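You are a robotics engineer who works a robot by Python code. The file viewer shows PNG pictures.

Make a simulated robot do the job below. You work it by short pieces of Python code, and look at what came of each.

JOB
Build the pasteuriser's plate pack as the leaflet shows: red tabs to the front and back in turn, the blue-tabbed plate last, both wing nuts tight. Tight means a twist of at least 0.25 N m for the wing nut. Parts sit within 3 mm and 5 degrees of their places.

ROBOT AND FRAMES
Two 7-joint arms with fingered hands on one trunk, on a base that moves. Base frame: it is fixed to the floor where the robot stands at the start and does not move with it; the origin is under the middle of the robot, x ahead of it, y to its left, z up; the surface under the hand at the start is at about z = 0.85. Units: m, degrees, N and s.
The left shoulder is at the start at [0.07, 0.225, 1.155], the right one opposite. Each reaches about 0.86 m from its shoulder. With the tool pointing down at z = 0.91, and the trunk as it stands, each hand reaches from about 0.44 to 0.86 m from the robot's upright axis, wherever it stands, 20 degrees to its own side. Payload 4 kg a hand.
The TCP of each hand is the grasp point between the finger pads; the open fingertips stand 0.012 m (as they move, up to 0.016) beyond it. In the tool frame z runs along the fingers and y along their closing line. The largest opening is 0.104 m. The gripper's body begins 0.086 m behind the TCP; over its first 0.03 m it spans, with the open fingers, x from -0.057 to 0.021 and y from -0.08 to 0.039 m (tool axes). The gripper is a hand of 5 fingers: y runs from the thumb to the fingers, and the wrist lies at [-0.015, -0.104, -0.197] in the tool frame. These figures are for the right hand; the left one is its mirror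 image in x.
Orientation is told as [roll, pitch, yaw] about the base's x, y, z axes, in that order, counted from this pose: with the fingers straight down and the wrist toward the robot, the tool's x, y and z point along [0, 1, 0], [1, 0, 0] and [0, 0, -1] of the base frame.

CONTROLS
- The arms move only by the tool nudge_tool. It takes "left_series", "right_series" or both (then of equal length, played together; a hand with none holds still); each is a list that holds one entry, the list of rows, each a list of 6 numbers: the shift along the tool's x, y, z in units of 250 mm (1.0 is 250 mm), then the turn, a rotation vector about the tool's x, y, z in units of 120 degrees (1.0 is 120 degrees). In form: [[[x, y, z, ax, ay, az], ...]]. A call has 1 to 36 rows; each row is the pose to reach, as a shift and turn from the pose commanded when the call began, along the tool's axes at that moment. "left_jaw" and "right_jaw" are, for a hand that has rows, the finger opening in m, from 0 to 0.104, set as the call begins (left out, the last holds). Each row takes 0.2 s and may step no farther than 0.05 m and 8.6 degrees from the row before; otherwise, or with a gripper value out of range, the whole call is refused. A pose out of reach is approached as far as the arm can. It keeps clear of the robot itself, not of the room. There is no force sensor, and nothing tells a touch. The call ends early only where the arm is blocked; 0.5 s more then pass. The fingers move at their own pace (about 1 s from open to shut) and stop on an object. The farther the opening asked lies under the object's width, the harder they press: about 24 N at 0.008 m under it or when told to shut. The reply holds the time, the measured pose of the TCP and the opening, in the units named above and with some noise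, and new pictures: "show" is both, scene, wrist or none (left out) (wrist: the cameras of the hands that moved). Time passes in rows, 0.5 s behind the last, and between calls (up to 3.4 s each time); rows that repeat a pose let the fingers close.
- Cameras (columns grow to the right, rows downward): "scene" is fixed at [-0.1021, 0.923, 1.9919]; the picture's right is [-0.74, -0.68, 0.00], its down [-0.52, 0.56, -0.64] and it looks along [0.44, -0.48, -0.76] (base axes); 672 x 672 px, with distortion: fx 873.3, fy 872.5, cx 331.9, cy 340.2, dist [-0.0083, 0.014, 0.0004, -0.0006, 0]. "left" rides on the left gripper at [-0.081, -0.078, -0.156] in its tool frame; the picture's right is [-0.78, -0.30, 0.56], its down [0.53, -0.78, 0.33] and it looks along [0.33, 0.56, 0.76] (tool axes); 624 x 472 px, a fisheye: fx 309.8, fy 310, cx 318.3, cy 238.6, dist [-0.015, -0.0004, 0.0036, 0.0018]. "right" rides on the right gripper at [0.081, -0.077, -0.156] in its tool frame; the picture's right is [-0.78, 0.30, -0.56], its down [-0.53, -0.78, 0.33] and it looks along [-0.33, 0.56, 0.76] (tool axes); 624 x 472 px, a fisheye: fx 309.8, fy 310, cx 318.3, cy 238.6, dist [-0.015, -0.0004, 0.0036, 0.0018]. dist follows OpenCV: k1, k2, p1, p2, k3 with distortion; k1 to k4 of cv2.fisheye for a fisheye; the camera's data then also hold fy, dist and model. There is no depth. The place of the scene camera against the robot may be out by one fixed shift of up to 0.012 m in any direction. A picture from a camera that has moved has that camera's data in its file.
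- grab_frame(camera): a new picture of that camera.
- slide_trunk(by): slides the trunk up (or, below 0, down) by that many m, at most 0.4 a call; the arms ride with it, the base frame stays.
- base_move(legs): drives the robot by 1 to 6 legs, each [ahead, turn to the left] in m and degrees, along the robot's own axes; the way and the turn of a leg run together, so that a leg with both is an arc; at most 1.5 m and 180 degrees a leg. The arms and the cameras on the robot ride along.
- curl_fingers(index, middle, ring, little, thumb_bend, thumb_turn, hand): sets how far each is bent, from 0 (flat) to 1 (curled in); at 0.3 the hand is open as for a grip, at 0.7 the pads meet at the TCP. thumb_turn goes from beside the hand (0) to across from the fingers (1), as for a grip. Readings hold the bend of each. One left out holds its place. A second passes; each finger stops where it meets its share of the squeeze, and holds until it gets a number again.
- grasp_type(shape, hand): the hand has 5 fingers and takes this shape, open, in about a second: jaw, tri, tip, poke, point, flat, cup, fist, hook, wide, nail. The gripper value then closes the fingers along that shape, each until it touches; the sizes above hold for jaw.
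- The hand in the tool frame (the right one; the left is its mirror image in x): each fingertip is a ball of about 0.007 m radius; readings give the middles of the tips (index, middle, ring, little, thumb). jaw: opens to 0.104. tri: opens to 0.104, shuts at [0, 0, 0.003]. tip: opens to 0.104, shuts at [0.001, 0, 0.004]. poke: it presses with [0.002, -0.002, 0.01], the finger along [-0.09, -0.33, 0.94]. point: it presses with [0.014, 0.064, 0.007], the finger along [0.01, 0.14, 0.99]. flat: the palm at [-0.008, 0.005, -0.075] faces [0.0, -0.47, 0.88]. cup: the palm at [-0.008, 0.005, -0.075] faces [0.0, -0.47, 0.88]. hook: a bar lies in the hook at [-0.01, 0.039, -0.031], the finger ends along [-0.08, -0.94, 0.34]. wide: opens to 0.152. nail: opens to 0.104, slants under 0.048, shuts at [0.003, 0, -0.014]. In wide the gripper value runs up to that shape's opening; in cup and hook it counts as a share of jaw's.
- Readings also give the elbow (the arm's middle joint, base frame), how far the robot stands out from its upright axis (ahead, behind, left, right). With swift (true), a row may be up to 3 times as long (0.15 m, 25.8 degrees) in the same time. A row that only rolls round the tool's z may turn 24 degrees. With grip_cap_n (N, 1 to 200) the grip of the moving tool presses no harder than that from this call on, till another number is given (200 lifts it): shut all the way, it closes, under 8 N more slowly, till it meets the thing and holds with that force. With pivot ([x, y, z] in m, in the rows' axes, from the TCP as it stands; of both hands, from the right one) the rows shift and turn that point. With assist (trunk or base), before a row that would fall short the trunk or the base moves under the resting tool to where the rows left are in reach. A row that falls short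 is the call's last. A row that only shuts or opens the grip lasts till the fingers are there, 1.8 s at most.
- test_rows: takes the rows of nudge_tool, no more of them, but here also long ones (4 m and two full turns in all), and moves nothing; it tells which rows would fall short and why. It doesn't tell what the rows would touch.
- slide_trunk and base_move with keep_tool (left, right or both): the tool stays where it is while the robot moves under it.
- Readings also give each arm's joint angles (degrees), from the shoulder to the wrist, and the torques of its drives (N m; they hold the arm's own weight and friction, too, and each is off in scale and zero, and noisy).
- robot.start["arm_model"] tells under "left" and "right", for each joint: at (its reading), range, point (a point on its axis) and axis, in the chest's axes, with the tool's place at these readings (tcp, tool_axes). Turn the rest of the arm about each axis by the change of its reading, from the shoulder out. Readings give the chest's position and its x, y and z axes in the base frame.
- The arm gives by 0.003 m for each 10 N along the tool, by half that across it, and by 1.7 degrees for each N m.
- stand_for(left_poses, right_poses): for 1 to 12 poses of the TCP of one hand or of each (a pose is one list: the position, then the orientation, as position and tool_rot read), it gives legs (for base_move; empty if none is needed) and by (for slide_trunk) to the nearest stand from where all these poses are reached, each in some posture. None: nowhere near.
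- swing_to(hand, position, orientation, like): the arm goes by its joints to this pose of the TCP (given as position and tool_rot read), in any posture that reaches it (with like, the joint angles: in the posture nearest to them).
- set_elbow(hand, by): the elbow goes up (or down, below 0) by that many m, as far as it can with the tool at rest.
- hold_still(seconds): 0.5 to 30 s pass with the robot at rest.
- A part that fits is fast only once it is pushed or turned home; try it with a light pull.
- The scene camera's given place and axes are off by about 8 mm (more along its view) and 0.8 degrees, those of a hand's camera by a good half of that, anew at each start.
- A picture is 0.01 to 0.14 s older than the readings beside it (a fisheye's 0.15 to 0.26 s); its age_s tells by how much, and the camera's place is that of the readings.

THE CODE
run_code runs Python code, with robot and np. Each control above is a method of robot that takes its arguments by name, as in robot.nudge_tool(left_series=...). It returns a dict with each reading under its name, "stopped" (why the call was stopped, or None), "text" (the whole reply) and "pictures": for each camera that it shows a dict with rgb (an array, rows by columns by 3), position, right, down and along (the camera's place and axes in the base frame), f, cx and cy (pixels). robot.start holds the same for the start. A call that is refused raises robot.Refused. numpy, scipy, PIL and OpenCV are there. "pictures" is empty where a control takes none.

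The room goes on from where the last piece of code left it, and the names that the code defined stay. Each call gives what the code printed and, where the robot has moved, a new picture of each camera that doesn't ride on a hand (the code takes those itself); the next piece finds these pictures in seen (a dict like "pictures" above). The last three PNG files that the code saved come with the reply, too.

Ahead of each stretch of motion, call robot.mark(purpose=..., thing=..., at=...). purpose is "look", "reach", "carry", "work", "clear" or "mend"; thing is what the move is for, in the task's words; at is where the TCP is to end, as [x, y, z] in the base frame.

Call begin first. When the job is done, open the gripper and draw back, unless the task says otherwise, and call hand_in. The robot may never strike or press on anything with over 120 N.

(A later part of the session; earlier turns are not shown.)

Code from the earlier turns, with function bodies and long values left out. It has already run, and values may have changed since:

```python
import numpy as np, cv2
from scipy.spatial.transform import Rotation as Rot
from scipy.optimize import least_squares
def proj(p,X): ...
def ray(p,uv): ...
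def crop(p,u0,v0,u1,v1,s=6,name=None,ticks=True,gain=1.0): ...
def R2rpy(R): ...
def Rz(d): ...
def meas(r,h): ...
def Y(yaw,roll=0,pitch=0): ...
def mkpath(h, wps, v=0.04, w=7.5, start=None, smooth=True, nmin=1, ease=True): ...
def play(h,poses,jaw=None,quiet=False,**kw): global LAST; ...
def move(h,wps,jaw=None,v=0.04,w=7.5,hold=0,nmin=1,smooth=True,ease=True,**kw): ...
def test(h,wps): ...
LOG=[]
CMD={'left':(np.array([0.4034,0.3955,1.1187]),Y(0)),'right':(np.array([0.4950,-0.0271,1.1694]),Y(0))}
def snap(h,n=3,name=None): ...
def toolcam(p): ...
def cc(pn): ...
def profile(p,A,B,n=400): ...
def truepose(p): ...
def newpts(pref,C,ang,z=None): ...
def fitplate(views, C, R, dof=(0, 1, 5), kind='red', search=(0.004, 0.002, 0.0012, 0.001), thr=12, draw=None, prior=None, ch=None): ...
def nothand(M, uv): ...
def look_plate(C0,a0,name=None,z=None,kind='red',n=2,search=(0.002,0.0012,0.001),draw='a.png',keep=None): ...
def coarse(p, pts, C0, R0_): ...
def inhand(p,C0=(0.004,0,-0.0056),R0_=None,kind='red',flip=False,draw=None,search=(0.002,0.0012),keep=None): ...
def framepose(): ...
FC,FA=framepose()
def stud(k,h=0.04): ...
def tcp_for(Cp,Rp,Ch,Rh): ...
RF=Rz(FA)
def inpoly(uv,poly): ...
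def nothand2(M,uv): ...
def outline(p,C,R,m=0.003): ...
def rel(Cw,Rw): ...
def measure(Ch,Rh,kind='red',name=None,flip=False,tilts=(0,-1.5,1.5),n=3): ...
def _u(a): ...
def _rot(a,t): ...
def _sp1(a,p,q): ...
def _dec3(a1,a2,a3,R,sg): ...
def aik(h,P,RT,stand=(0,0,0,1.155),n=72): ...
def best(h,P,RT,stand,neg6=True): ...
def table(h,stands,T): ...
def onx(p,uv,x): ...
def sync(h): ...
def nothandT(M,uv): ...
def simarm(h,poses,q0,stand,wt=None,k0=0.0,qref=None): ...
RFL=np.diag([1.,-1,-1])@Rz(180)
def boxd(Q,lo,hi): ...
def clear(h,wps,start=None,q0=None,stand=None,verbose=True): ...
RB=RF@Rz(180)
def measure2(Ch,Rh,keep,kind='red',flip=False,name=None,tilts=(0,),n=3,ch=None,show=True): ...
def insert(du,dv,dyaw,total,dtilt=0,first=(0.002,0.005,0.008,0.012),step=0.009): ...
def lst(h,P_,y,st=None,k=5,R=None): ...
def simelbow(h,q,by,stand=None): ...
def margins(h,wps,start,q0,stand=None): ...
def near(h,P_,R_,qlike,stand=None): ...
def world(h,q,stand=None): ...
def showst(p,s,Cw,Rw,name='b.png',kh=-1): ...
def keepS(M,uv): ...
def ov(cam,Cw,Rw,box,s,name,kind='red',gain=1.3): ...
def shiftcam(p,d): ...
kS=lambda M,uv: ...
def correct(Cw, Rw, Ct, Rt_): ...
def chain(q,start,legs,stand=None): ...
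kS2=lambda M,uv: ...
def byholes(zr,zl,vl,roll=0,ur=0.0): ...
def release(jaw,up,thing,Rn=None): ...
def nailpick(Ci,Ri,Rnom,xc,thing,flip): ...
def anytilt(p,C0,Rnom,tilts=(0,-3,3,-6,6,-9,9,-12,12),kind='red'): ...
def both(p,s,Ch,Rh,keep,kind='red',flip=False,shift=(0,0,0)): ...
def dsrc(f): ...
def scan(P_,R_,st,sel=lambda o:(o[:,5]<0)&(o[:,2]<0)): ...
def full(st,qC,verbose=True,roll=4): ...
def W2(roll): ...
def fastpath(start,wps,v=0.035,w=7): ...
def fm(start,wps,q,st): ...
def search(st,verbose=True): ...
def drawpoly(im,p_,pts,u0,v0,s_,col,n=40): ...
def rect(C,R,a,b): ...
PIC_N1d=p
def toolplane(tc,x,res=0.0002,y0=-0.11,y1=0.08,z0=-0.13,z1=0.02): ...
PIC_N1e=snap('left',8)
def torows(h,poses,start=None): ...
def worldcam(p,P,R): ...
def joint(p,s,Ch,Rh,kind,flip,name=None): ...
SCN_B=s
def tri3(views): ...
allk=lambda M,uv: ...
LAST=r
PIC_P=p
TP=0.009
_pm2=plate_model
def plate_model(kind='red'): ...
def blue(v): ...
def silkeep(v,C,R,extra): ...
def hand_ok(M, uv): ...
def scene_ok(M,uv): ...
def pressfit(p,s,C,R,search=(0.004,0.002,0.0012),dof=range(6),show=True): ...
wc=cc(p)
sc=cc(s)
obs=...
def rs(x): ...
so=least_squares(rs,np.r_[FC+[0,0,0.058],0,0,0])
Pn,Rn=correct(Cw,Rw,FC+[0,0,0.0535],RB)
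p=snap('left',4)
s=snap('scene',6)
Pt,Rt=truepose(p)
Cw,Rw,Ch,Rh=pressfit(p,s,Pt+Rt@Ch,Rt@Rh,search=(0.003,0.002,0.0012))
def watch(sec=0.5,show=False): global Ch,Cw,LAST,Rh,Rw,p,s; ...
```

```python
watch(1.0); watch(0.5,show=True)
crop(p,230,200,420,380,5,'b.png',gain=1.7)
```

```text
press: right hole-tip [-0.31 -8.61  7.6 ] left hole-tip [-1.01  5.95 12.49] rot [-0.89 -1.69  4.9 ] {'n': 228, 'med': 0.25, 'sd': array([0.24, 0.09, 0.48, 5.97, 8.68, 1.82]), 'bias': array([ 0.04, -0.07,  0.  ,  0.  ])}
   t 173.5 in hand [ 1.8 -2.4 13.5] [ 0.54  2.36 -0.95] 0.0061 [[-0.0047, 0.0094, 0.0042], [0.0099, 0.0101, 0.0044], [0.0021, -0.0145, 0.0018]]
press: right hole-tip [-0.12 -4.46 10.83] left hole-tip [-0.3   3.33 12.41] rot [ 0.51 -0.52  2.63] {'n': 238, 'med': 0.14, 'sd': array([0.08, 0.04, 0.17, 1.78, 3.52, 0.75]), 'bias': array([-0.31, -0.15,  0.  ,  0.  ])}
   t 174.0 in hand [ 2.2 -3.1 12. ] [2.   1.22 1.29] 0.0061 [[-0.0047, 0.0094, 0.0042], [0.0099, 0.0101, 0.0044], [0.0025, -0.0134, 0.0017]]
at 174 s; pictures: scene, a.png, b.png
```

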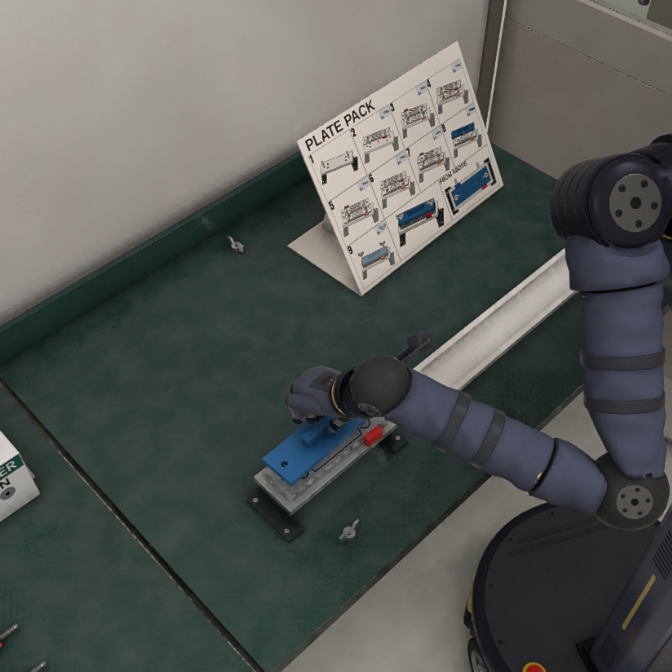

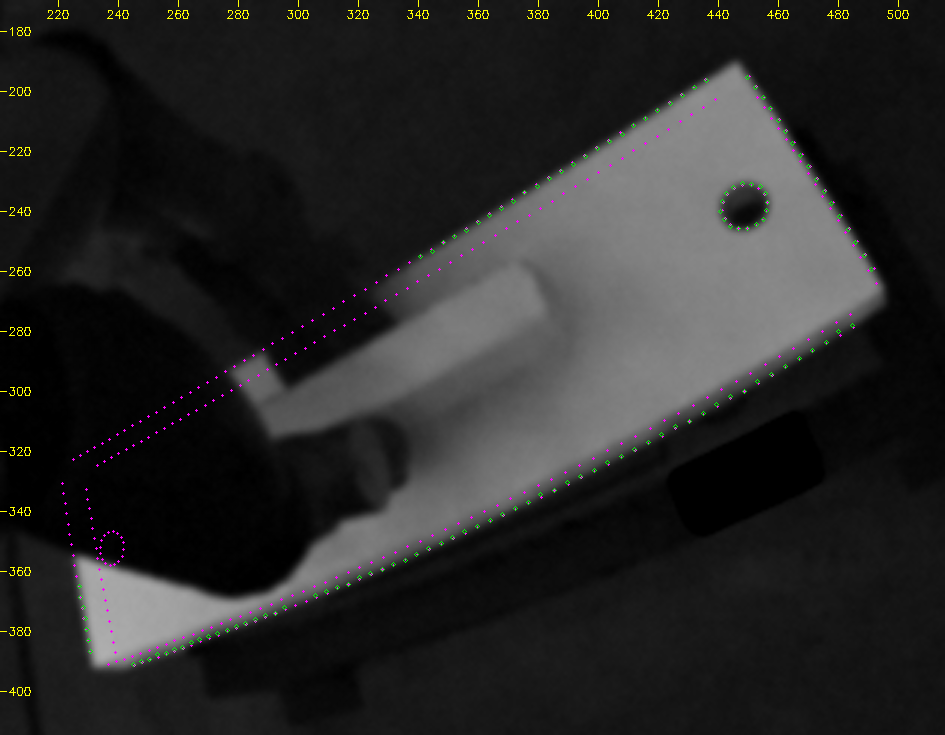

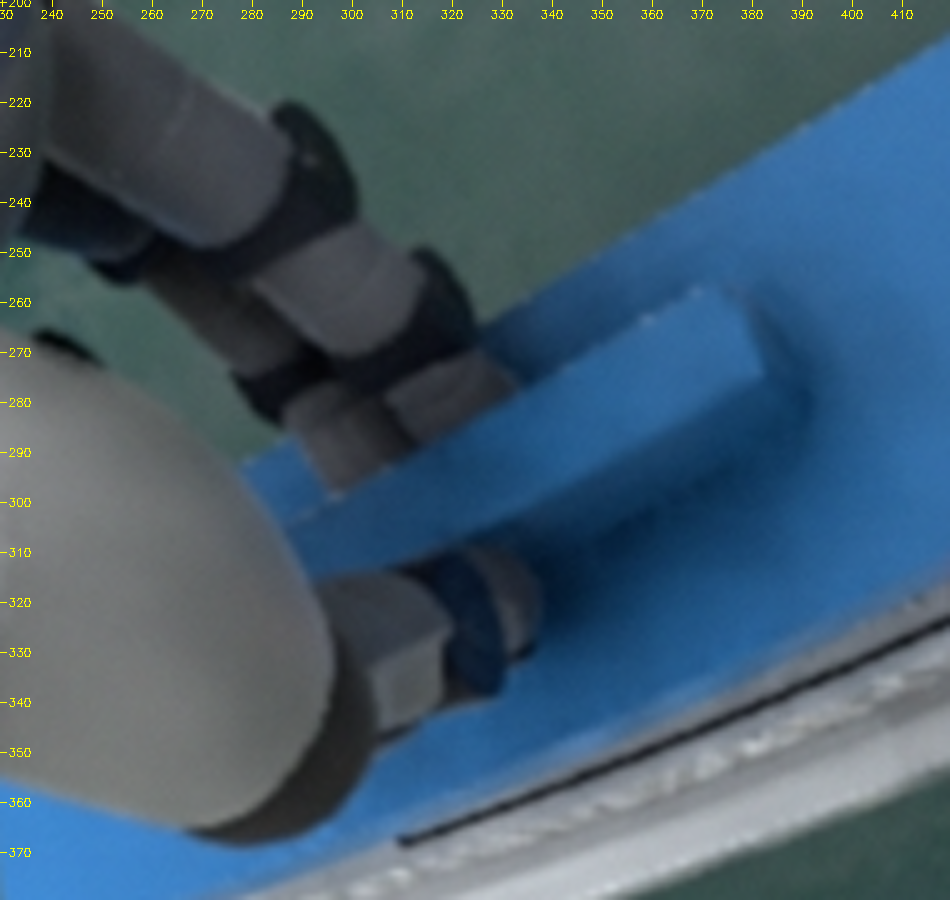

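```python
def yawof(R): 
    M=RB.T@R; return np.degrees(np.arctan2(M[1,0],M[0,0]))
for i in range(5):
    pp=snap('left',1); ss=snap('scene',1)
    wc=blue(worldcam(pp,*meas(LAST,'left'))); sc=blue(cc(ss))
    C1,R1,i1=fitplate([(wc,silkeep(wc,Cw,Rw,hand_ok))],Cw,Rw,dof=(0,1,5),kind='box',search=(0.003,0.0015),thr=6,ch=0)
    C2,R2,i2=fitplate([(sc,silkeep(sc,Cw,Rw,scene_ok))],Cw,Rw,dof=(0,1,5),kind='box',search=(0.003,0.0015),thr=6,ch=0)
    print('hand age',pp['age_s'],round(yawof(R1),2),i1['med'],'| scene age',ss['age_s'],round(yawof(R2),2),i2['med'])
print(LAST['left_bend'],LAST['left_fingertips'])
```

```text
hand age 0.241 2.6 0.15 | scene age 0.026 2.69 0.12
hand age 0.241 2.59 0.19 | scene age 0.026 2.63 0.12
hand age 0.241 2.64 0.19 | scene age 0.026 2.58 0.12
hand age 0.241 2.61 0.19 | scene age 0.026 2.75 0.14
hand age 0.241 2.58 0.17 | scene age 0.026 2.58 0.12
[0.68, 0.69, 1.0, 1.0, 0.65, 1.0] [[-0.0047, 0.0094, 0.0042], [0.0099, 0.0101, 0.0044], [0.0256, -0.0039, -0.0662], [0.0372, -0.0044, -0.0714], [0.0025, -0.0134, 0.0017]]
at 174 s; pictures: none, as the robot has not moved
```

```python
P0,R0_=CMD['left']
hr=Cw+Rw@[0.085,0,0]; print('right hole',RF.T@(hr-stud(-1,0.042)))
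d=stud(-1,0.042)-hr; d[2]=0
Dv=Rot.from_rotvec(RF@[0,np.radians(-1.4),0]).as_matrix()
print(rel(Cw+d+(Dv-np.eye(3))@(Cw-P0)*0,Dv@Rw@Rz(180)))
P1=P0+d
P2=hr+d+Dv@(P1-(hr+d)); R2_=Dv@R0_   # tilt about the right hole: the left end rises
ps=[(P1,R0_),((P1+P2)/2-[0,0,0.001],Rot.from_matrix(np.array([R0_,R2_])).mean().as_matrix()),(P2-[0,0,0.0035],R2_),(P2-[0,0,0.0052],R2_)]
r=play('left',ps)
def remeasure(show=True):
    global Cw,Rw,Ch,Rh,p,s
    p=snap('left',3); s=snap('scene',4)
    Pt,Rt=truepose(p)
    best_=None
    wc=blue(toolcam(p))
    for dy in (-6,-3,0,3,6):
        R0=Rot.from_rotvec([0,0,np.radians(dy)]).as_matrix()@Rh
        try: C,R,info=fitplate([(wc,silkeep(wc,Ch,R0,hand_ok))],Ch,R0,dof=(0,1,4,5),kind='box',search=(0.003,0.0015),thr=6,ch=0)
        except Exception: continue
        sc_=info['n']/(info['med']+0.2)
        if best_ is None or sc_>best_[0]: best_=(sc_,C,R)
    Cw,Rw,Ch,Rh=pressfit(p,s,Pt+Rt@best_[1],Rt@best_[2],search=(0.002,0.0012),show=False)
    print('   in hand',(Ch*1000).round(1),np.degrees(Rot.from_matrix(Rh@RFL.T).as_rotvec()).round(2))
    if show: showst(p,s,Cw,Rw,'b.png')
remeasure()
```

```text
right hole [-0.0001159  -0.00445518  0.01082851]
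right hole-tip [0.04 0.   8.75] left hole-tip [-0.23  7.79 14.48] rot [ 0.48 -1.92  2.63]
left t 175.3 pos [0.3852 0.4002 0.9739] rot [0.5, -1.6, 0.0] err mm [-1.   0.3  1.5] deg [-0.15  0.04  0.11] gap 0.0061 stopped None
   q [-42.4, 1.3, 70.2, 125.8, 54.9, -68.7, -22.0] tq [-5.46, 6.98, 7.51, 9.64, 0.4, 1.0, -0.04] elbow [-0.0027, 0.2911, 1.0983]
   bend [0.68, 0.68, 1.0, 1.0, 0.65, 1.0] tips [[-0.0047, 0.0094, 0.0042], [0.0099, 0.0101, 0.0044], [0.0256, -0.0039, -0.0662], [0.0372, -0.0044, -0.0714], [0.0025, -0.0134, 0.0017]]
press: right hole-tip [0.41 1.02 5.96] left hole-tip [ 0.19  7.77 11.41] rot [ 1.08 -1.81  2.3 ] {'n': 237, 'med': 0.19, 'sd': array([0.14, 0.05, 0.29, 3.23, 5.06, 1.38]), 'bias': array([-0.23, -0.19,  0.  ,  0.  ])}
   in hand [ 2.3 -2.7 12.2] [2.66 1.21 1.55]
at 175 s; pictures: scene, b.png
```

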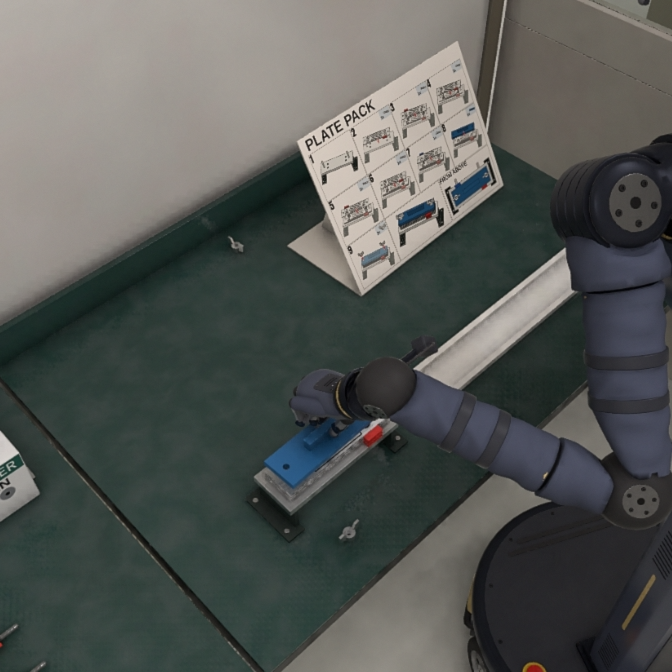

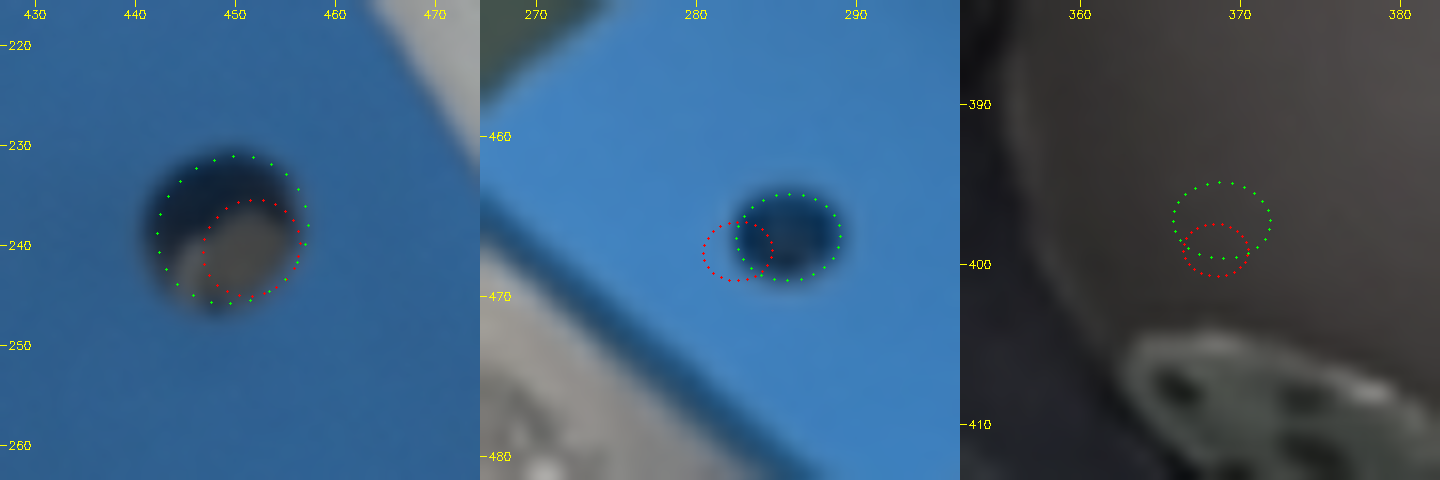

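```python
P0,R0_=CMD['left']
hr=Cw+Rw@[0.085,0,0]; hl=Cw+Rw@[-0.085,0,0]
D=Rz(-2.3)
tgt=hr+RF@[-0.0002,-0.0008,0]
P1=tgt+D@(P0-hr); R1=D@R0_
print(rel(tgt+D@(Cw-hr),D@Rw@Rz(180)))
r=play('left',[(P0+(P1-P0)*0.5,Rz(-1.15)@R0_),(P1,R1),(P1,R1)])
remeasure()
```

```text
right hole-tip [0.21 0.22 5.96] left hole-tip [ 0.12  0.16 11.41] rot [ 1.05 -1.84 -0.  ]
left t 176.3 pos [0.3907 0.3996 0.972 ] rot [0.6, -1.6, -2.2] err mm [ 0.4  0.3 -0.4] deg [-0.05  0.04  0.21] gap 0.0055 stopped None
   q [-42.7, 2.6, 69.9, 124.8, 56.6, -68.7, -23.8] tq [-4.7, 6.89, 7.44, 9.46, 0.48, 0.74, -0.06] elbow [-0.0017, 0.2974, 1.1029]
   bend [0.68, 0.68, 1.0, 1.0, 0.65, 1.0] tips [[-0.0102, 0.0093, 0.004], [0.0088, 0.009, 0.0035], [0.0256, -0.0039, -0.0662], [0.0372, -0.0044, -0.0714], [0.0018, -0.0137, 0.0022]]
press: right hole-tip [-0.18 -0.51  3.77] left hole-tip [-0.47  0.69 13.55] rot [ 1.62 -3.29  0.45] {'n': 241, 'med': 0.19, 'sd': array([0.16, 0.07, 0.32, 3.71, 6.32, 1.62]), 'bias': array([ 0.09, -0.27,  0.  ,  0.  ])}
   in hand [ 2.4 -2.8 11.5] [3.19 2.68 1.19]
at 176 s; pictures: scene, b.png
```

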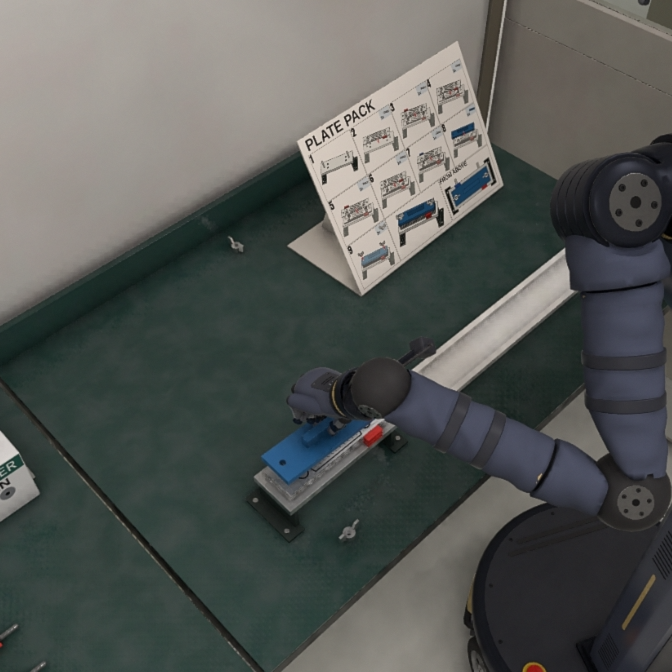

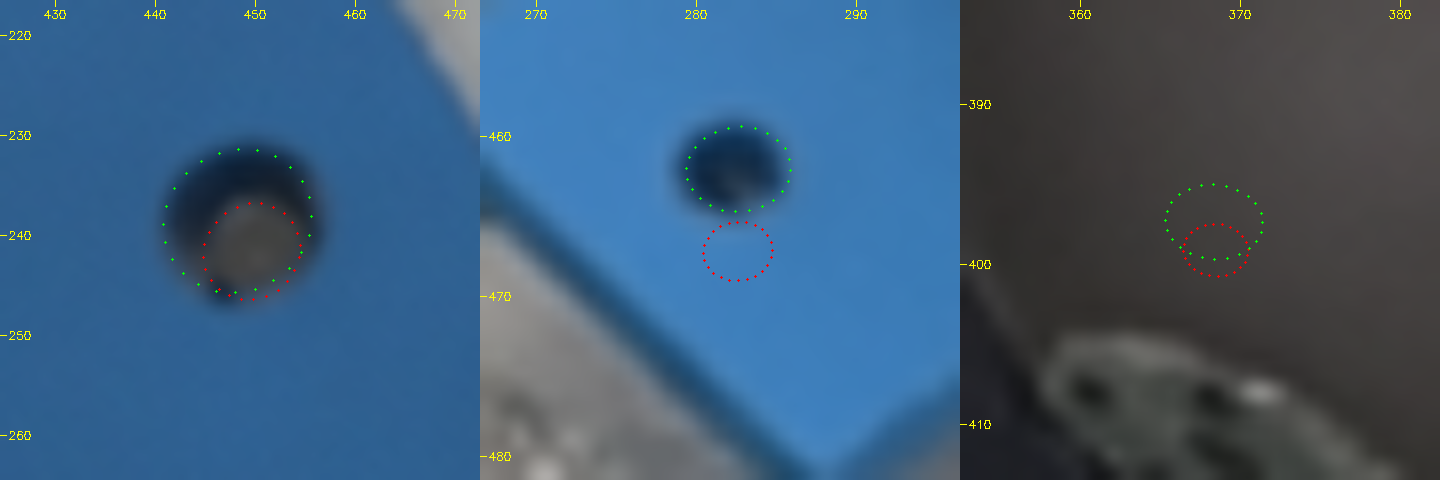

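```python
P0,R0_=CMD['left']
Rt_=Rot.from_matrix(Rw@RB.T).as_rotvec()*0.2
Pn,Rn=correct(Cw,Rw,FC+RF@[-0.0001,0,0]+[0,0,0.042+0.003],Rot.from_rotvec(Rt_).as_matrix()@RB)
print(Pn-P0,R2rpy(Rn))
from scipy.spatial.transform import Slerp
sl=Slerp([0,1],Rot.from_matrix(np.array([R0_,Rn])))
ps=[(P0+(Pn-P0)*t,sl(t).as_matrix()) for t in (0.35,0.7,1)]+[(Pn-[0,0,d],Rn) for d in (0.0025,0.005,0.005)]
r=play('left',ps)
remeasure()
```

```text
[-0.00013832  0.0007464  -0.00548665] [-2.01096969 -2.87940681 -2.66757872]
left t 177.8 pos [0.3912 0.3993 0.9649] rot [-1.6, -3.1, -2.4] err mm [ 1.1 -0.8  3. ] deg [ 0.4  -0.24  0.29] gap 0.0055 stopped None
   q [-42.3, 2.0, 70.1, 122.3, 59.8, -67.1, -26.4] tq [-5.01, 5.57, 5.78, 7.12, 0.18, 0.65, -0.11] elbow [-0.0009, 0.2943, 1.1019]
   bend [0.67, 0.68, 1.0, 1.0, 0.65, 1.0] tips [[-0.0114, 0.0089, 0.0054], [0.0089, 0.0095, 0.0041], [0.0256, -0.0039, -0.0662], [0.0372, -0.0044, -0.0714], [0.0009, -0.0126, 0.0023]]
press: right hole-tip [ -0.     0.36 -10.6 ] left hole-tip [-1.3  -2.85 10.13] rot [ 0.71 -7.01 -1.04] {'n': 232, 'med': 0.13, 'sd': array([0.11, 0.04, 0.2 , 1.88, 3.37, 0.91]), 'bias': array([-0.2 , -0.17,  0.  ,  0.  ])}
   in hand [ 2.1 -2.7 12.4] [3.72 8.52 2.6 ]
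at 178 s; pictures: scene, b.png
```

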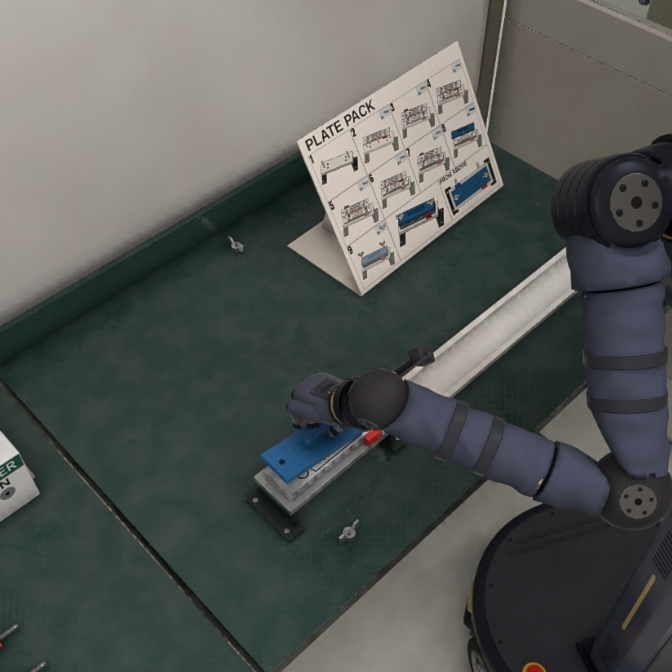

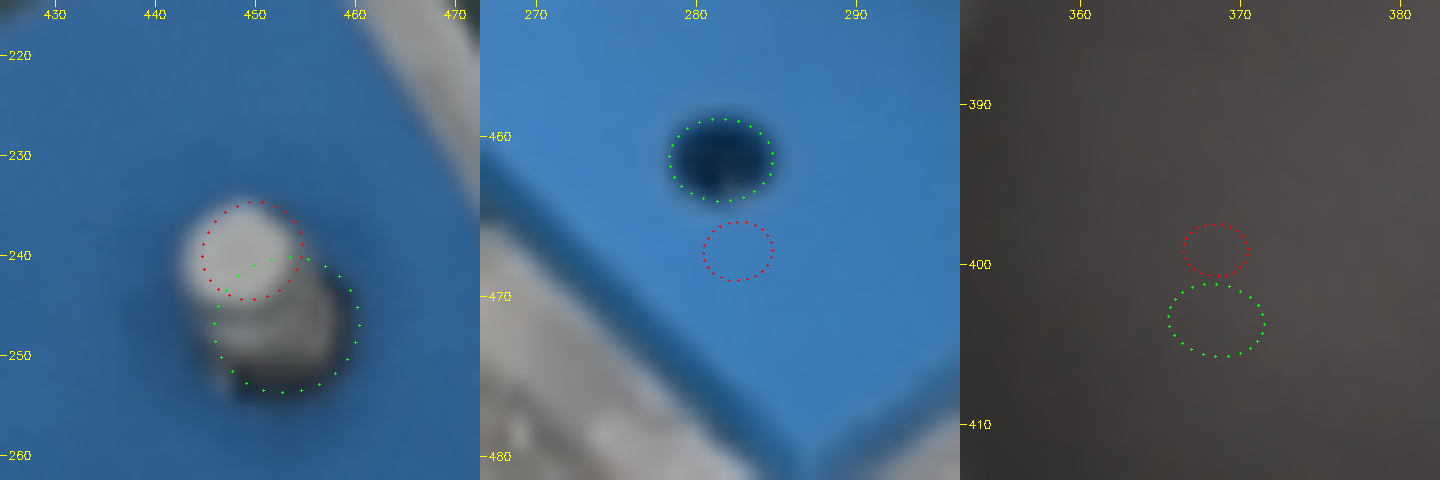

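```python
TP=0.010
robot.mark(purpose='mend',thing='pressure plate',at=[float(a) for a in FC+[0,0,0.04]])
P0,R0_=CMD['left']; Pa=np.array(LAST['left_position'])
P0u=P0+[0,0,0.002]
hr=Cw+Rw@[0.085,0,0]; hl=Cw+Rw@[-0.085,0,0]
Dv=Rot.from_rotvec(RF@[0,np.radians(4.0),0]).as_matrix()
def rot_about(P,R,D,O): return O+D@(P-O),D@R
P1,R1=rot_about(P0u,R0_,Dv,hl); C1,Q1=rot_about(Cw,Rw,Dv,hl)
hr1=C1+Q1@[0.085,0,0]
Dz=Rz(1.05)
P2,R2_=rot_about(P1,R1,Dz,hr1); C2,Q2=rot_about(C1,Q1,Dz,hr1)
sh=RF@[0.0004,0,0]; P2=P2+sh
print(rel(C2+sh,Q2@Rz(180)),P2-P0,R2rpy(R2_))
sl=Slerp([0,1],Rot.from_matrix(np.array([R0_,R2_])))
r=play('left',[(P0+(P2-P0)*t,sl(t).as_matrix()) for t in (0.4,0.8,1,1)])
remeasure()
```

```text
right hole-tip [-0.64  0.36  1.22] left hole-tip [-0.87  0.27 10.13] rot [ 0.7  -3.   -0.01] [-0.00148806  0.00084519  0.00799495] [-6.01495971 -2.79370633 -1.41935261]
left t 179.6 pos [0.3887 0.401  0.9695] rot [-6.1, -2.6, -1.5] err mm [ 0.   0.1 -0.4] deg [-0.08  0.2  -0.08] gap 0.0049 stopped None
   q [-42.9, 3.5, 71.8, 120.6, 64.5, -69.3, -25.0] tq [-5.59, 6.63, 6.58, 9.29, 0.78, 0.47, -0.06] elbow [0.0007, 0.3021, 1.1063]
   bend [0.67, 0.68, 1.0, 1.0, 0.65, 1.0] tips [[-0.0097, 0.0092, 0.0054], [0.0089, 0.0095, 0.0041], [0.0256, -0.0039, -0.0662], [0.0372, -0.0044, -0.0714], [0.0007, -0.0131, 0.0033]]
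press: right hole-tip [-1.29  1.87  7.36] left hole-tip [-1.37  0.59  2.24] rot [ 0.69  1.72 -0.44] {'n': 225, 'med': 0.2, 'sd': array([0.17, 0.1 , 0.31, 3.35, 6.08, 1.53]), 'bias': array([-0.56,  0.04,  0.  ,  0.  ])}
   in hand [ 0.9 -2.8 12. ] [3.43 4.25 2.54]
at 180 s; pictures: scene, b.png
```

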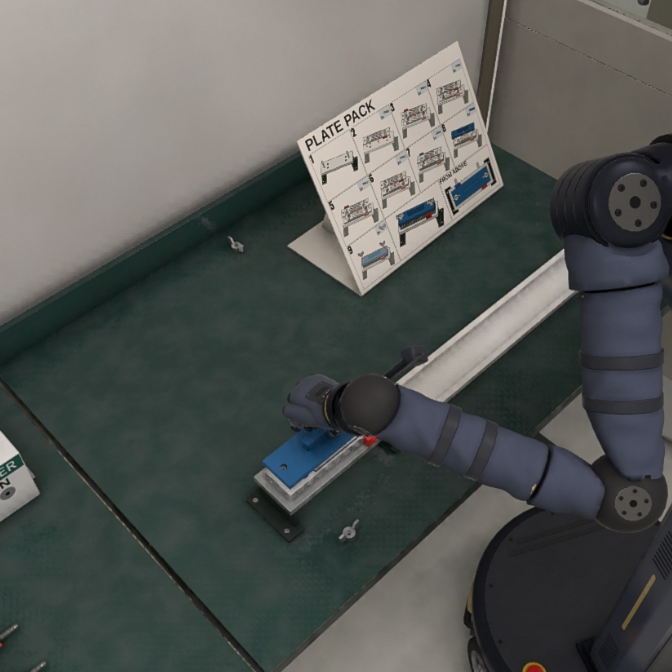

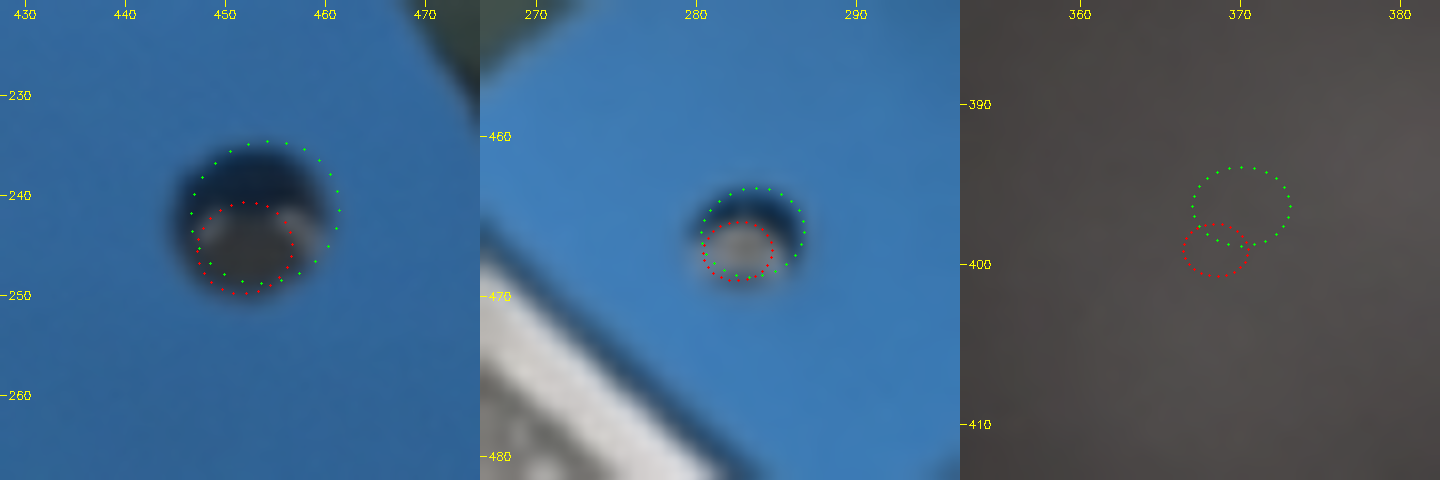

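```python
P0,R0_=CMD['left']
robot.mark(purpose='carry',thing='pressure plate',at=[float(a) for a in P0-[0,0,0.019]])
Dv=Rot.from_rotvec(RF@[0,np.radians(-1.7),0]).as_matrix()
P1,R1=rot_about(P0,R0_,Rz(0.3)@Dv,Cw); P1=P1+RF@[0.0008,-0.0008,0]
sl=Slerp([0,1],Rot.from_matrix(np.array([R0_,R1])))
ps=[(P0+(P1-P0)*0.5-[0,0,0.002],sl(0.5).as_matrix())]+[(P1-[0,0,d],R1) for d in (0.0045,0.008,0.012,0.016,0.019,0.020,0.020)]
r=play('left',ps)
remeasure()
```

```text
left t 181.4 pos [0.3889 0.3998 0.9528] rot [-4.3, -3.1, -1.3] err mm [-0.6 -1.5  2.9] deg [ 0.01 -0.24 -0.1 ] gap 0.0052 stopped None
   q [-41.9, 1.9, 69.8, 119.5, 61.7, -66.3, -27.1] tq [-5.55, 5.97, 5.5, 7.55, 0.39, 0.12, -0.07] elbow [0.0017, 0.2917, 1.0991]
   bend [0.67, 0.68, 1.0, 1.0, 0.65, 1.0] tips [[-0.0092, 0.0089, 0.0052], [0.0089, 0.0095, 0.0041], [0.0256, -0.0039, -0.0662], [0.0372, -0.0044, -0.0714], [0.0007, -0.0131, 0.0033]]
press: right hole-tip [ -1.46   0.73 -10.84] left hole-tip [ -1.47  -0.03 -12.86] rot [ 0.57  0.68 -0.26] {'n': 209, 'med': 0.15, 'sd': array([0.13, 0.06, 0.25, 2.49, 5.01, 1.08]), 'bias': array([-0.44, -0.36,  0.  ,  0.  ])}
   in hand [ 1.4 -2.5 11.8] [3.76 3.54 2.61]
at 181 s; pictures: scene, b.png
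```

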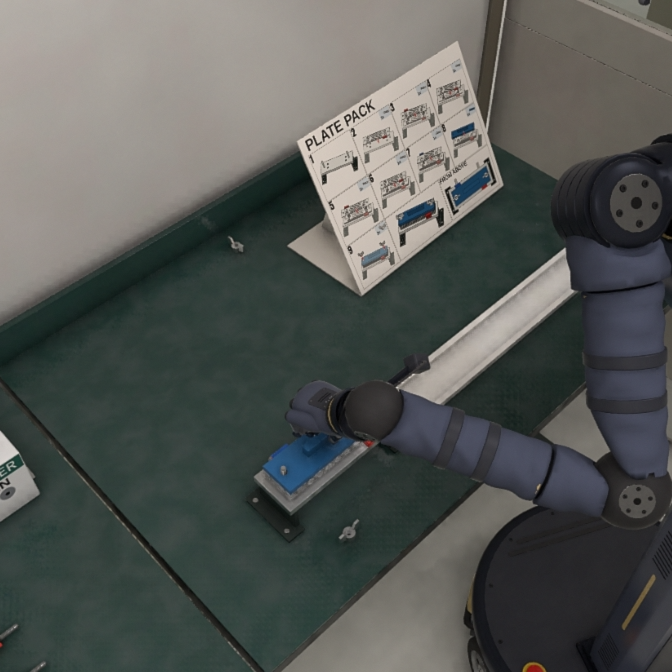

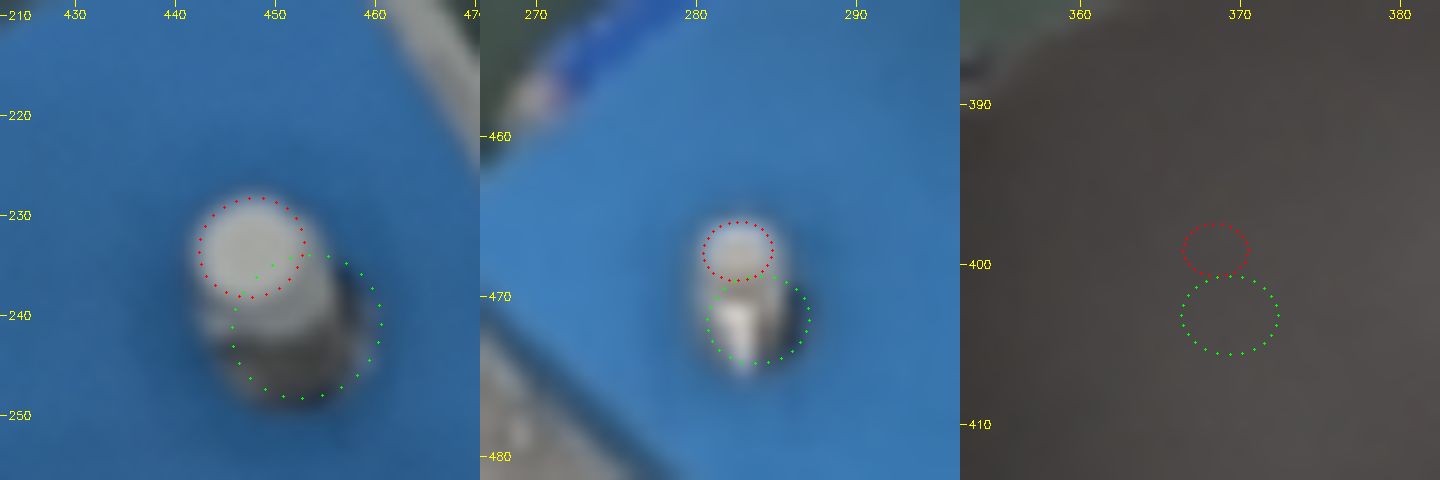

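```python
P0,R0_=CMD['left']
robot.mark(purpose='clear',thing='pressure plate',at=[float(a) for a in P0+[0,0,0.04]])
r=play('left',[(P0+[0,0,0.002],R0_),(P0+[0,0,0.003],R0_),(P0+[0,0,0.003],R0_)],jaw=0.036)
remeasure()
crop(p,200,170,520,460,3,'a.png',gain=1.4)
```

```text
left t 182.9 pos [0.3897 0.4001 0.9541] rot [-4.3, -2.9, -1.3] err mm [ 0.2 -1.2  1.2] deg [ 0.01 -0.04 -0.1 ] gap 0.0366 stopped None
   q [-42.0, 2.0, 69.9, 119.6, 61.7, -66.6, -26.8] tq [-5.27, 7.08, 6.67, 8.0, 0.4, 0.58, -0.12] elbow [0.0035, 0.2963, 1.1034]
   bend [0.56, 0.56, 0.95, 0.97, 0.56, 1.0] tips [[-0.0089, 0.0247, 0.0045], [0.0089, 0.0244, 0.0039], [0.025, -0.0068, -0.0559], [0.037, -0.0083, -0.0613], [0.0007, -0.0274, 0.003]]
press: right hole-tip [ -1.5    0.28 -10.44] left hole-tip [ -1.51   0.34 -11.7 ] rot [-0.16  0.42  0.02] {'n': 194, 'med': 0.16, 'sd': array([0.14, 0.07, 0.26, 2.69, 6.16, 1.21]), 'bias': array([-0.56, -0.54,  0.  ,  0.  ])}
   in hand [ 1.5 -2.7 12.4] [2.83 3.83 2.4 ]
at 183 s; pictures: scene, b.png, a.png
```

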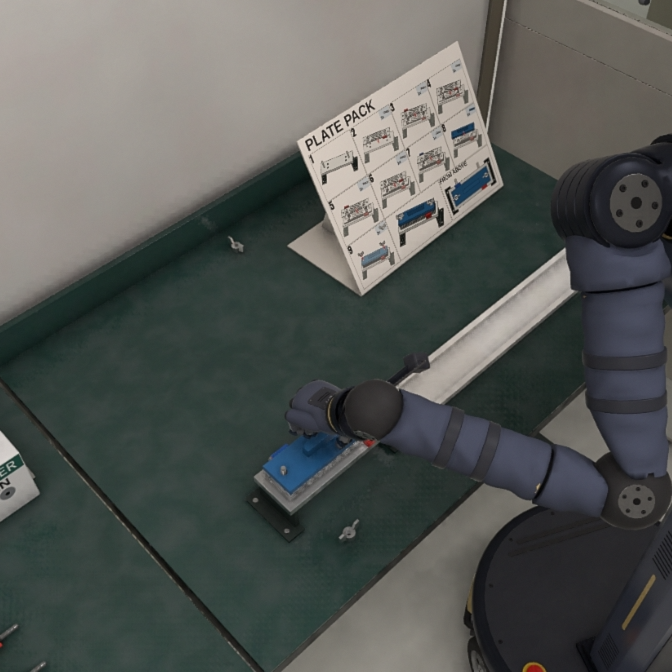

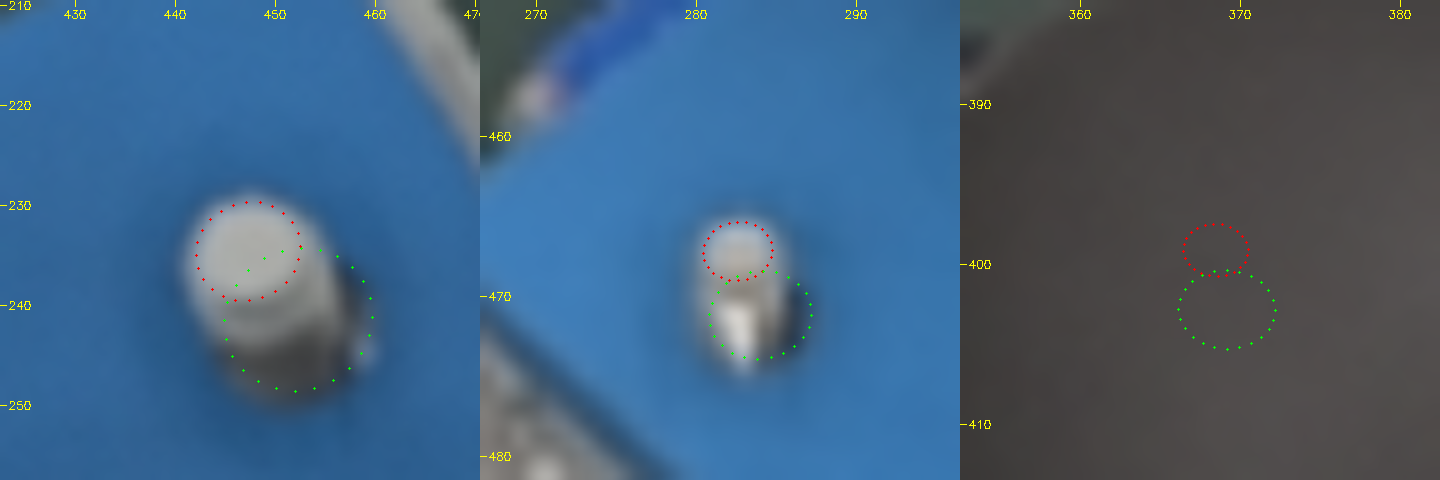

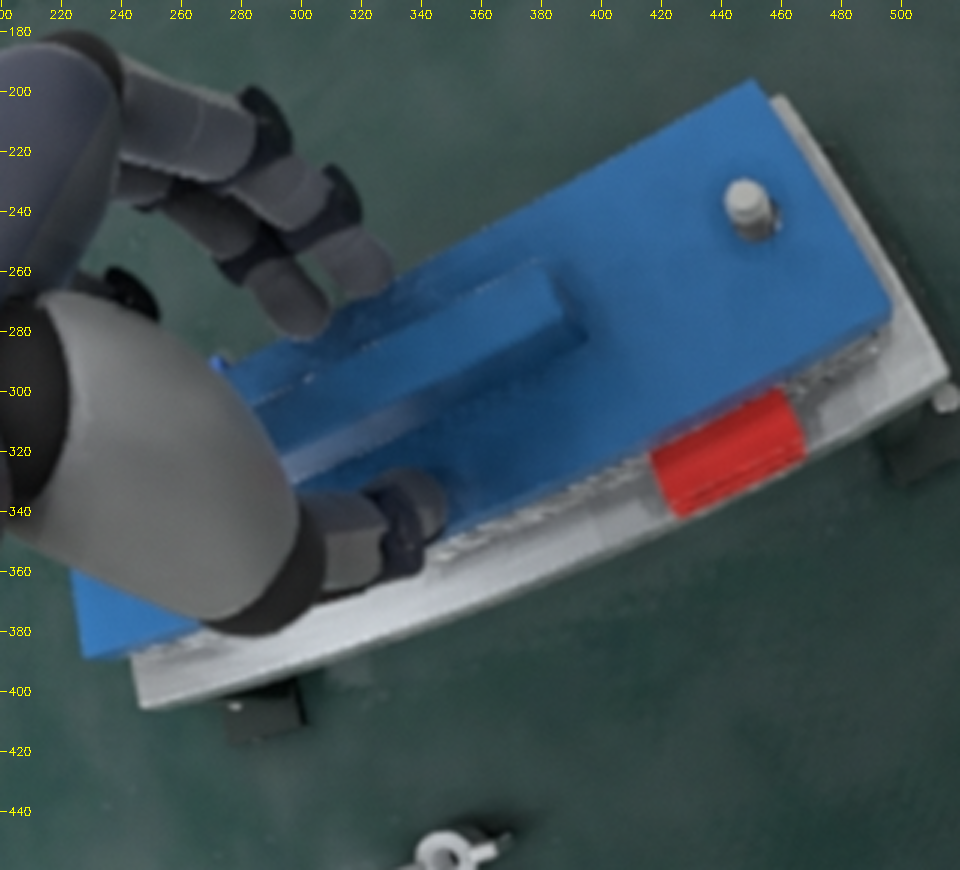

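```python
PIC_PP=p; tc=toolcam(p)
def onx(tc,uv,x):
    d=np.array(ray(tc,uv)).reshape(-1); o=np.array(tc['position']); return o+d*(x-o[0])/d[0]
for nm,uv,x in (('idx PIP',(284,217),-0.011),('idx DIP',(311,240),-0.010),('idx tip',(319,258),-0.009),('idx MCP',(222,200),-0.012),('mid DIP',(282,257),0.009),('mid tip',(299,272),0.009),('th IP',(333,347),0.0),('th tip',(337,338),0.0),('th MCP',(290,355),0)):
    print(nm,onx(tc,uv,x).round(4))
N1=np.array([0.2903,0.4635,0.85]); 
for k in (1,-1):
  for hz in (1.349,1.43):
    print('stud',k,'trunk',hz)
    for y in range(150,-211,-30):
        o=aik('left',stud(k,0.045),Y(y),(0,0,-30,hz),n=72)
        try:
            o=np.array(o); o=o[o[:,5]<0]; b=o[np.argmax(o[:,7])]
            print('  ',y,np.round(b[:8]).astype(int).tolist(),np.round(b[8:11],2))
        except Exception: print('  ',y,'none')
```

```text
idx PIP [-0.011   0.0416 -0.0305]
idx DIP [-0.01    0.0363 -0.0039]
idx tip [-0.009   0.0242  0.0002]
idx MCP [-0.012   0.0242 -0.082 ]
mid DIP [ 0.009   0.0318 -0.0127]
mid tip [0.009  0.0249 0.0023]
th IP [ 0.     -0.0326 -0.0044]
th tip [ 0.     -0.0263  0.004 ]
th MCP [ 0.     -0.0388 -0.0451]
stud 1 trunk 1.349
   150 [58, 14, 107, 99, -93, -71, 68, 37] [0.45 0.11 1.18]
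   120 [64, 10, 114, 110, -77, -49, 29, 33] [0.46 0.08 1.2 ]
   90 [66, 12, 120, 119, -41, -47, -27, 25] [0.46 0.09 1.21]
   60 [60, 17, 124, 121, -20, -68, -65, 23] [0.46 0.12 1.18]
   30 [-36, 5, 74, 117, 36, -69, 2, 27] [0.03 0.3  1.08]
   0 [-31, 9, 83, 107, 57, -79, -38, 32] [0.07 0.3  1.07]
   -30 [-37, 18, 80, 95, 74, -87, -65, 28] [0.08 0.36 1.1 ]
   -60 [-45, 30, 72, 84, 88, -93, -89, 21] [0.1  0.41 1.15]
   -90 [103, 127, -127, 76, 124, -79, -121, 20] [0.15 0.49 1.29]
   -120 [74, 110, -125, 73, 140, -76, -151, 21] [0.25 0.48 1.36]
   -150 [74, 40, 121, 78, -114, -87, 125, 26] [0.48 0.24 1.27]
   -180 [66, 26, 113, 87, -106, -81, 97, 34] [0.48 0.17 1.22]
   -210 [58, 14, 107, 99, -93, -71, 68, 37] [0.45 0.11 1.18]
stud 1 trunk 1.43
   150 [49, 13, 112, 88, -86, -69, 77, 35] [0.42 0.12 1.21]
   120 [50, 7, 116, 100, -71, -50, 41, 30] [0.41 0.09 1.22]
   90 [-26, 7, 56, 107, -10, -85, 71, 30] [0.09 0.28 1.13]
   60 [-36, 6, 57, 110, 7, -65, 47, 29] [0.04 0.29 1.16]
   30 [23, 5, 117, 106, 9, -81, -63, 28] [0.3  0.14 1.13]
   0 [-34, 8, 73, 97, 59, -63, -43, 31] [0.05 0.3  1.16]
   -30 [-32, 16, 76, 85, 70, -81, -75, 34] [0.09 0.33 1.16]
   -60 [-37, 28, 66, 73, 82, -89, -99, 26] [0.12 0.39 1.2 ]
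   -90 [-43, 42, 52, 64, 92, -93, -122, 22] [0.16 0.44 1.25]
   -120 [-46, 54, 35, 61, 98, -94, -144, 20] [0.2  0.46 1.29]
   -150 [54, 37, 125, 66, -97, -92, 130, 22] [0.45 0.24 1.27]
   -180 [51, 24, 116, 76, -94, -83, 105, 31] [0.44 0.18 1.24]
   -210 [49, 13, 112, 88, -86, -69, 77, 35] [0.42 0.12 1.21]
stud -1 trunk 1.349
   150 [86, -5, 127, 118, -110, -48, 85, 18] [ 0.45 -0.01  1.31]
   120 [-51, 123, -16, 127, 80, -55, -159, 13] [0.44 0.33 1.44]
   90 [84, -13, 136, 135, -31, -29, -28, 9] [ 0.42 -0.05  1.3 ]
   60 [83, -3, 142, 140, 0, -54, -83, 4] [ 0.45 -0.01  1.29]
   30 [77, 9, 142, 140, -5, -84, -112, 4] [0.48 0.06 1.26]
   0 [73, 19, 137, 135, -23, -103, -137, 9] [0.48 0.12 1.24]
   -30 [-24, -4, 74, 127, 56, -94, -55, 17] [0.06 0.22 1.04]
   -60 [-39, 12, 63, 118, 76, -91, -69, 24] [0.05 0.33 1.09]
   -90 [71, 118, -121, 111, 138, -41, -111, 26] [0.2  0.49 1.39]
   -120 [66, 110, -114, 107, 131, -55, -125, 33] [0.25 0.48 1.38]
   -150 [68, 104, -111, 107, 117, -69, -135, 36] [0.28 0.47 1.37]
   -180 [71, 99, -113, 111, 102, -79, -145, 27] [0.31 0.46 1.35]
   -210 [86, -5, 127, 118, -110, -48, 85, 18] [ 0.45 -0.01  1.31]
stud -1 trunk 1.43
   150 [72, -6, 128, 107, -101, -51, 89, 17] [ 0.43 -0.01  1.31]
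   120 [73, -12, 133, 115, -84, -30, 54, 11] [ 0.41 -0.04  1.32]
   90 [-26, -3, 32, 123, -26, -98, 86, 17] [0.06 0.22 1.13]
   60 [-36, -6, 33, 127, -18, -75, 63, 17] [0.01 0.23 1.15]
   30 [-43, -6, 39, 127, 3, -56, 32, 17] [-0.02  0.25  1.18]
   0 [16, 95, -104, 122, -38, -54, 148, 22] [0.33 0.45 1.44]
   -30 [-40, 1, 55, 115, 61, -66, -54, 24] [0.01 0.28 1.17]
   -60 [-34, 8, 58, 107, 69, -86, -80, 29] [0.05 0.3  1.16]
   -90 [-41, 25, 46, 100, 81, -88, -97, 25] [0.09 0.38 1.2 ]
   -120 [-43, 40, 34, 96, 87, -91, -115, 23] [0.15 0.43 1.24]
   -150 [46, 91, -104, 96, 125, -56, -143, 29] [0.34 0.44 1.42]
   -180 [-38, 73, -1, 100, 89, -84, -147, 25] [0.29 0.45 1.34]
   -210 [72, -6, 128, 107, -101, -51, 89, 17] [ 0.43 -0.01  1.31]
at 183 s; pictures: none, as the robot has not moved
```

```python
HH,HW=0.0125,0.0225
_pm3=plate_model
def plate_model(kind='red'):
    if kind=='nut':
        P_=[];N_=[];K_=[]
        for a in np.radians(np.arange(0,360,10)):
            c,s_=np.cos(a),np.sin(a)
            if abs(s_)>0.45: P_.append([0.009*c,0.009*s_,HH]);N_.append([c,s_,0]);K_.append(0)
            if int(round(np.degrees(a)))%20==0: P_.append([0.0042*c,0.0042*s_,HH]);N_.append([-c,-s_,0]);K_.append(1)
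        for sg in (1,-1):
            for u in np.arange(0.013,0.0195,0.0012):
                for t in (1,-1): P_.append([sg*u,t*0.002,HW]);N_.append([0,t,0]);K_.append(2)
            for v in (-0.001,0,0.001): P_.append([sg*0.020,v,HW]);N_.append([sg,0,0]);K_.append(2)
        return np.array(P_),np.array(N_,float),np.array(K_)
    return _pm3(kind)
RN1=Rz(90.2)
vs=[(cc(PIC_N1e),allk),(cc(PIC_N1d),allk),(cc(PIC_P),allk),(cc(SCN_B),allk)]
for v in vs:
    try:
        C,R,info=fitplate([v],N1+[0,0,0.0004],RN1,dof=(0,1,5),kind='nut',search=(0.002,0.001),thr=6); print(C.round(4),round(np.degrees(np.arctan2(R[1,0],R[0,0])),1),info['n'],info['med'],info['bias'])
    except Exception as e: print('fail',e)
P0,R0_=CMD['left']
Ph=np.array([0.2900,0.4637,0.879])
w=[(P0+[0,0,0.020],R0_),(P0+[-0.03,0.016,0.026],Y(-1,-2,-1)),([0.296,0.456,0.955],Y(0)),([0.287,0.4635,0.91],Y(0.2)),(Ph,Y(0.2))]
t=test('left',w); print(t[:30]); clear('left',w); print(np.round([a[0] for a in mkpath('left',w,0.03,6)],3))
```

```text
[0.2908 0.4633 0.8504] 89.9 77 0.09 [ 0.24 -0.04 -0.13  0.  ]
[0.2897 0.4625 0.8504] 90.2 73 0.1 [0.17 1.21 0.1  0.  ]
[0.2903 0.4635 0.8504] 90.2 4 0.0 [0. 0. 0. 0.]
[0.2899 0.4643 0.8504] 90.1 76 0.06 [0.2  1.19 0.01 0.  ]
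every row is in reach
left fin
clear {'frame': np.float64(0.164), 'bench': np.float64(0.161), 'leaflet': np.float64(0.323)} margin 15.5 joint 1 min q4 105 end q [-45.  -6.  74. 105.  69. -60. -50.] elbow [-0.035  0.263  1.114]
[[0.389 0.401 0.968]
 [0.37  0.412 0.978]
 [0.346 0.425 0.978]
 [0.322 0.439 0.972]
 [0.3   0.453 0.96 ]
 [0.29  0.461 0.936]
 [0.287 0.464 0.908]
 [0.288 0.464 0.889]
 [0.29  0.464 0.879]]
at 183 s; pictures: scene
```

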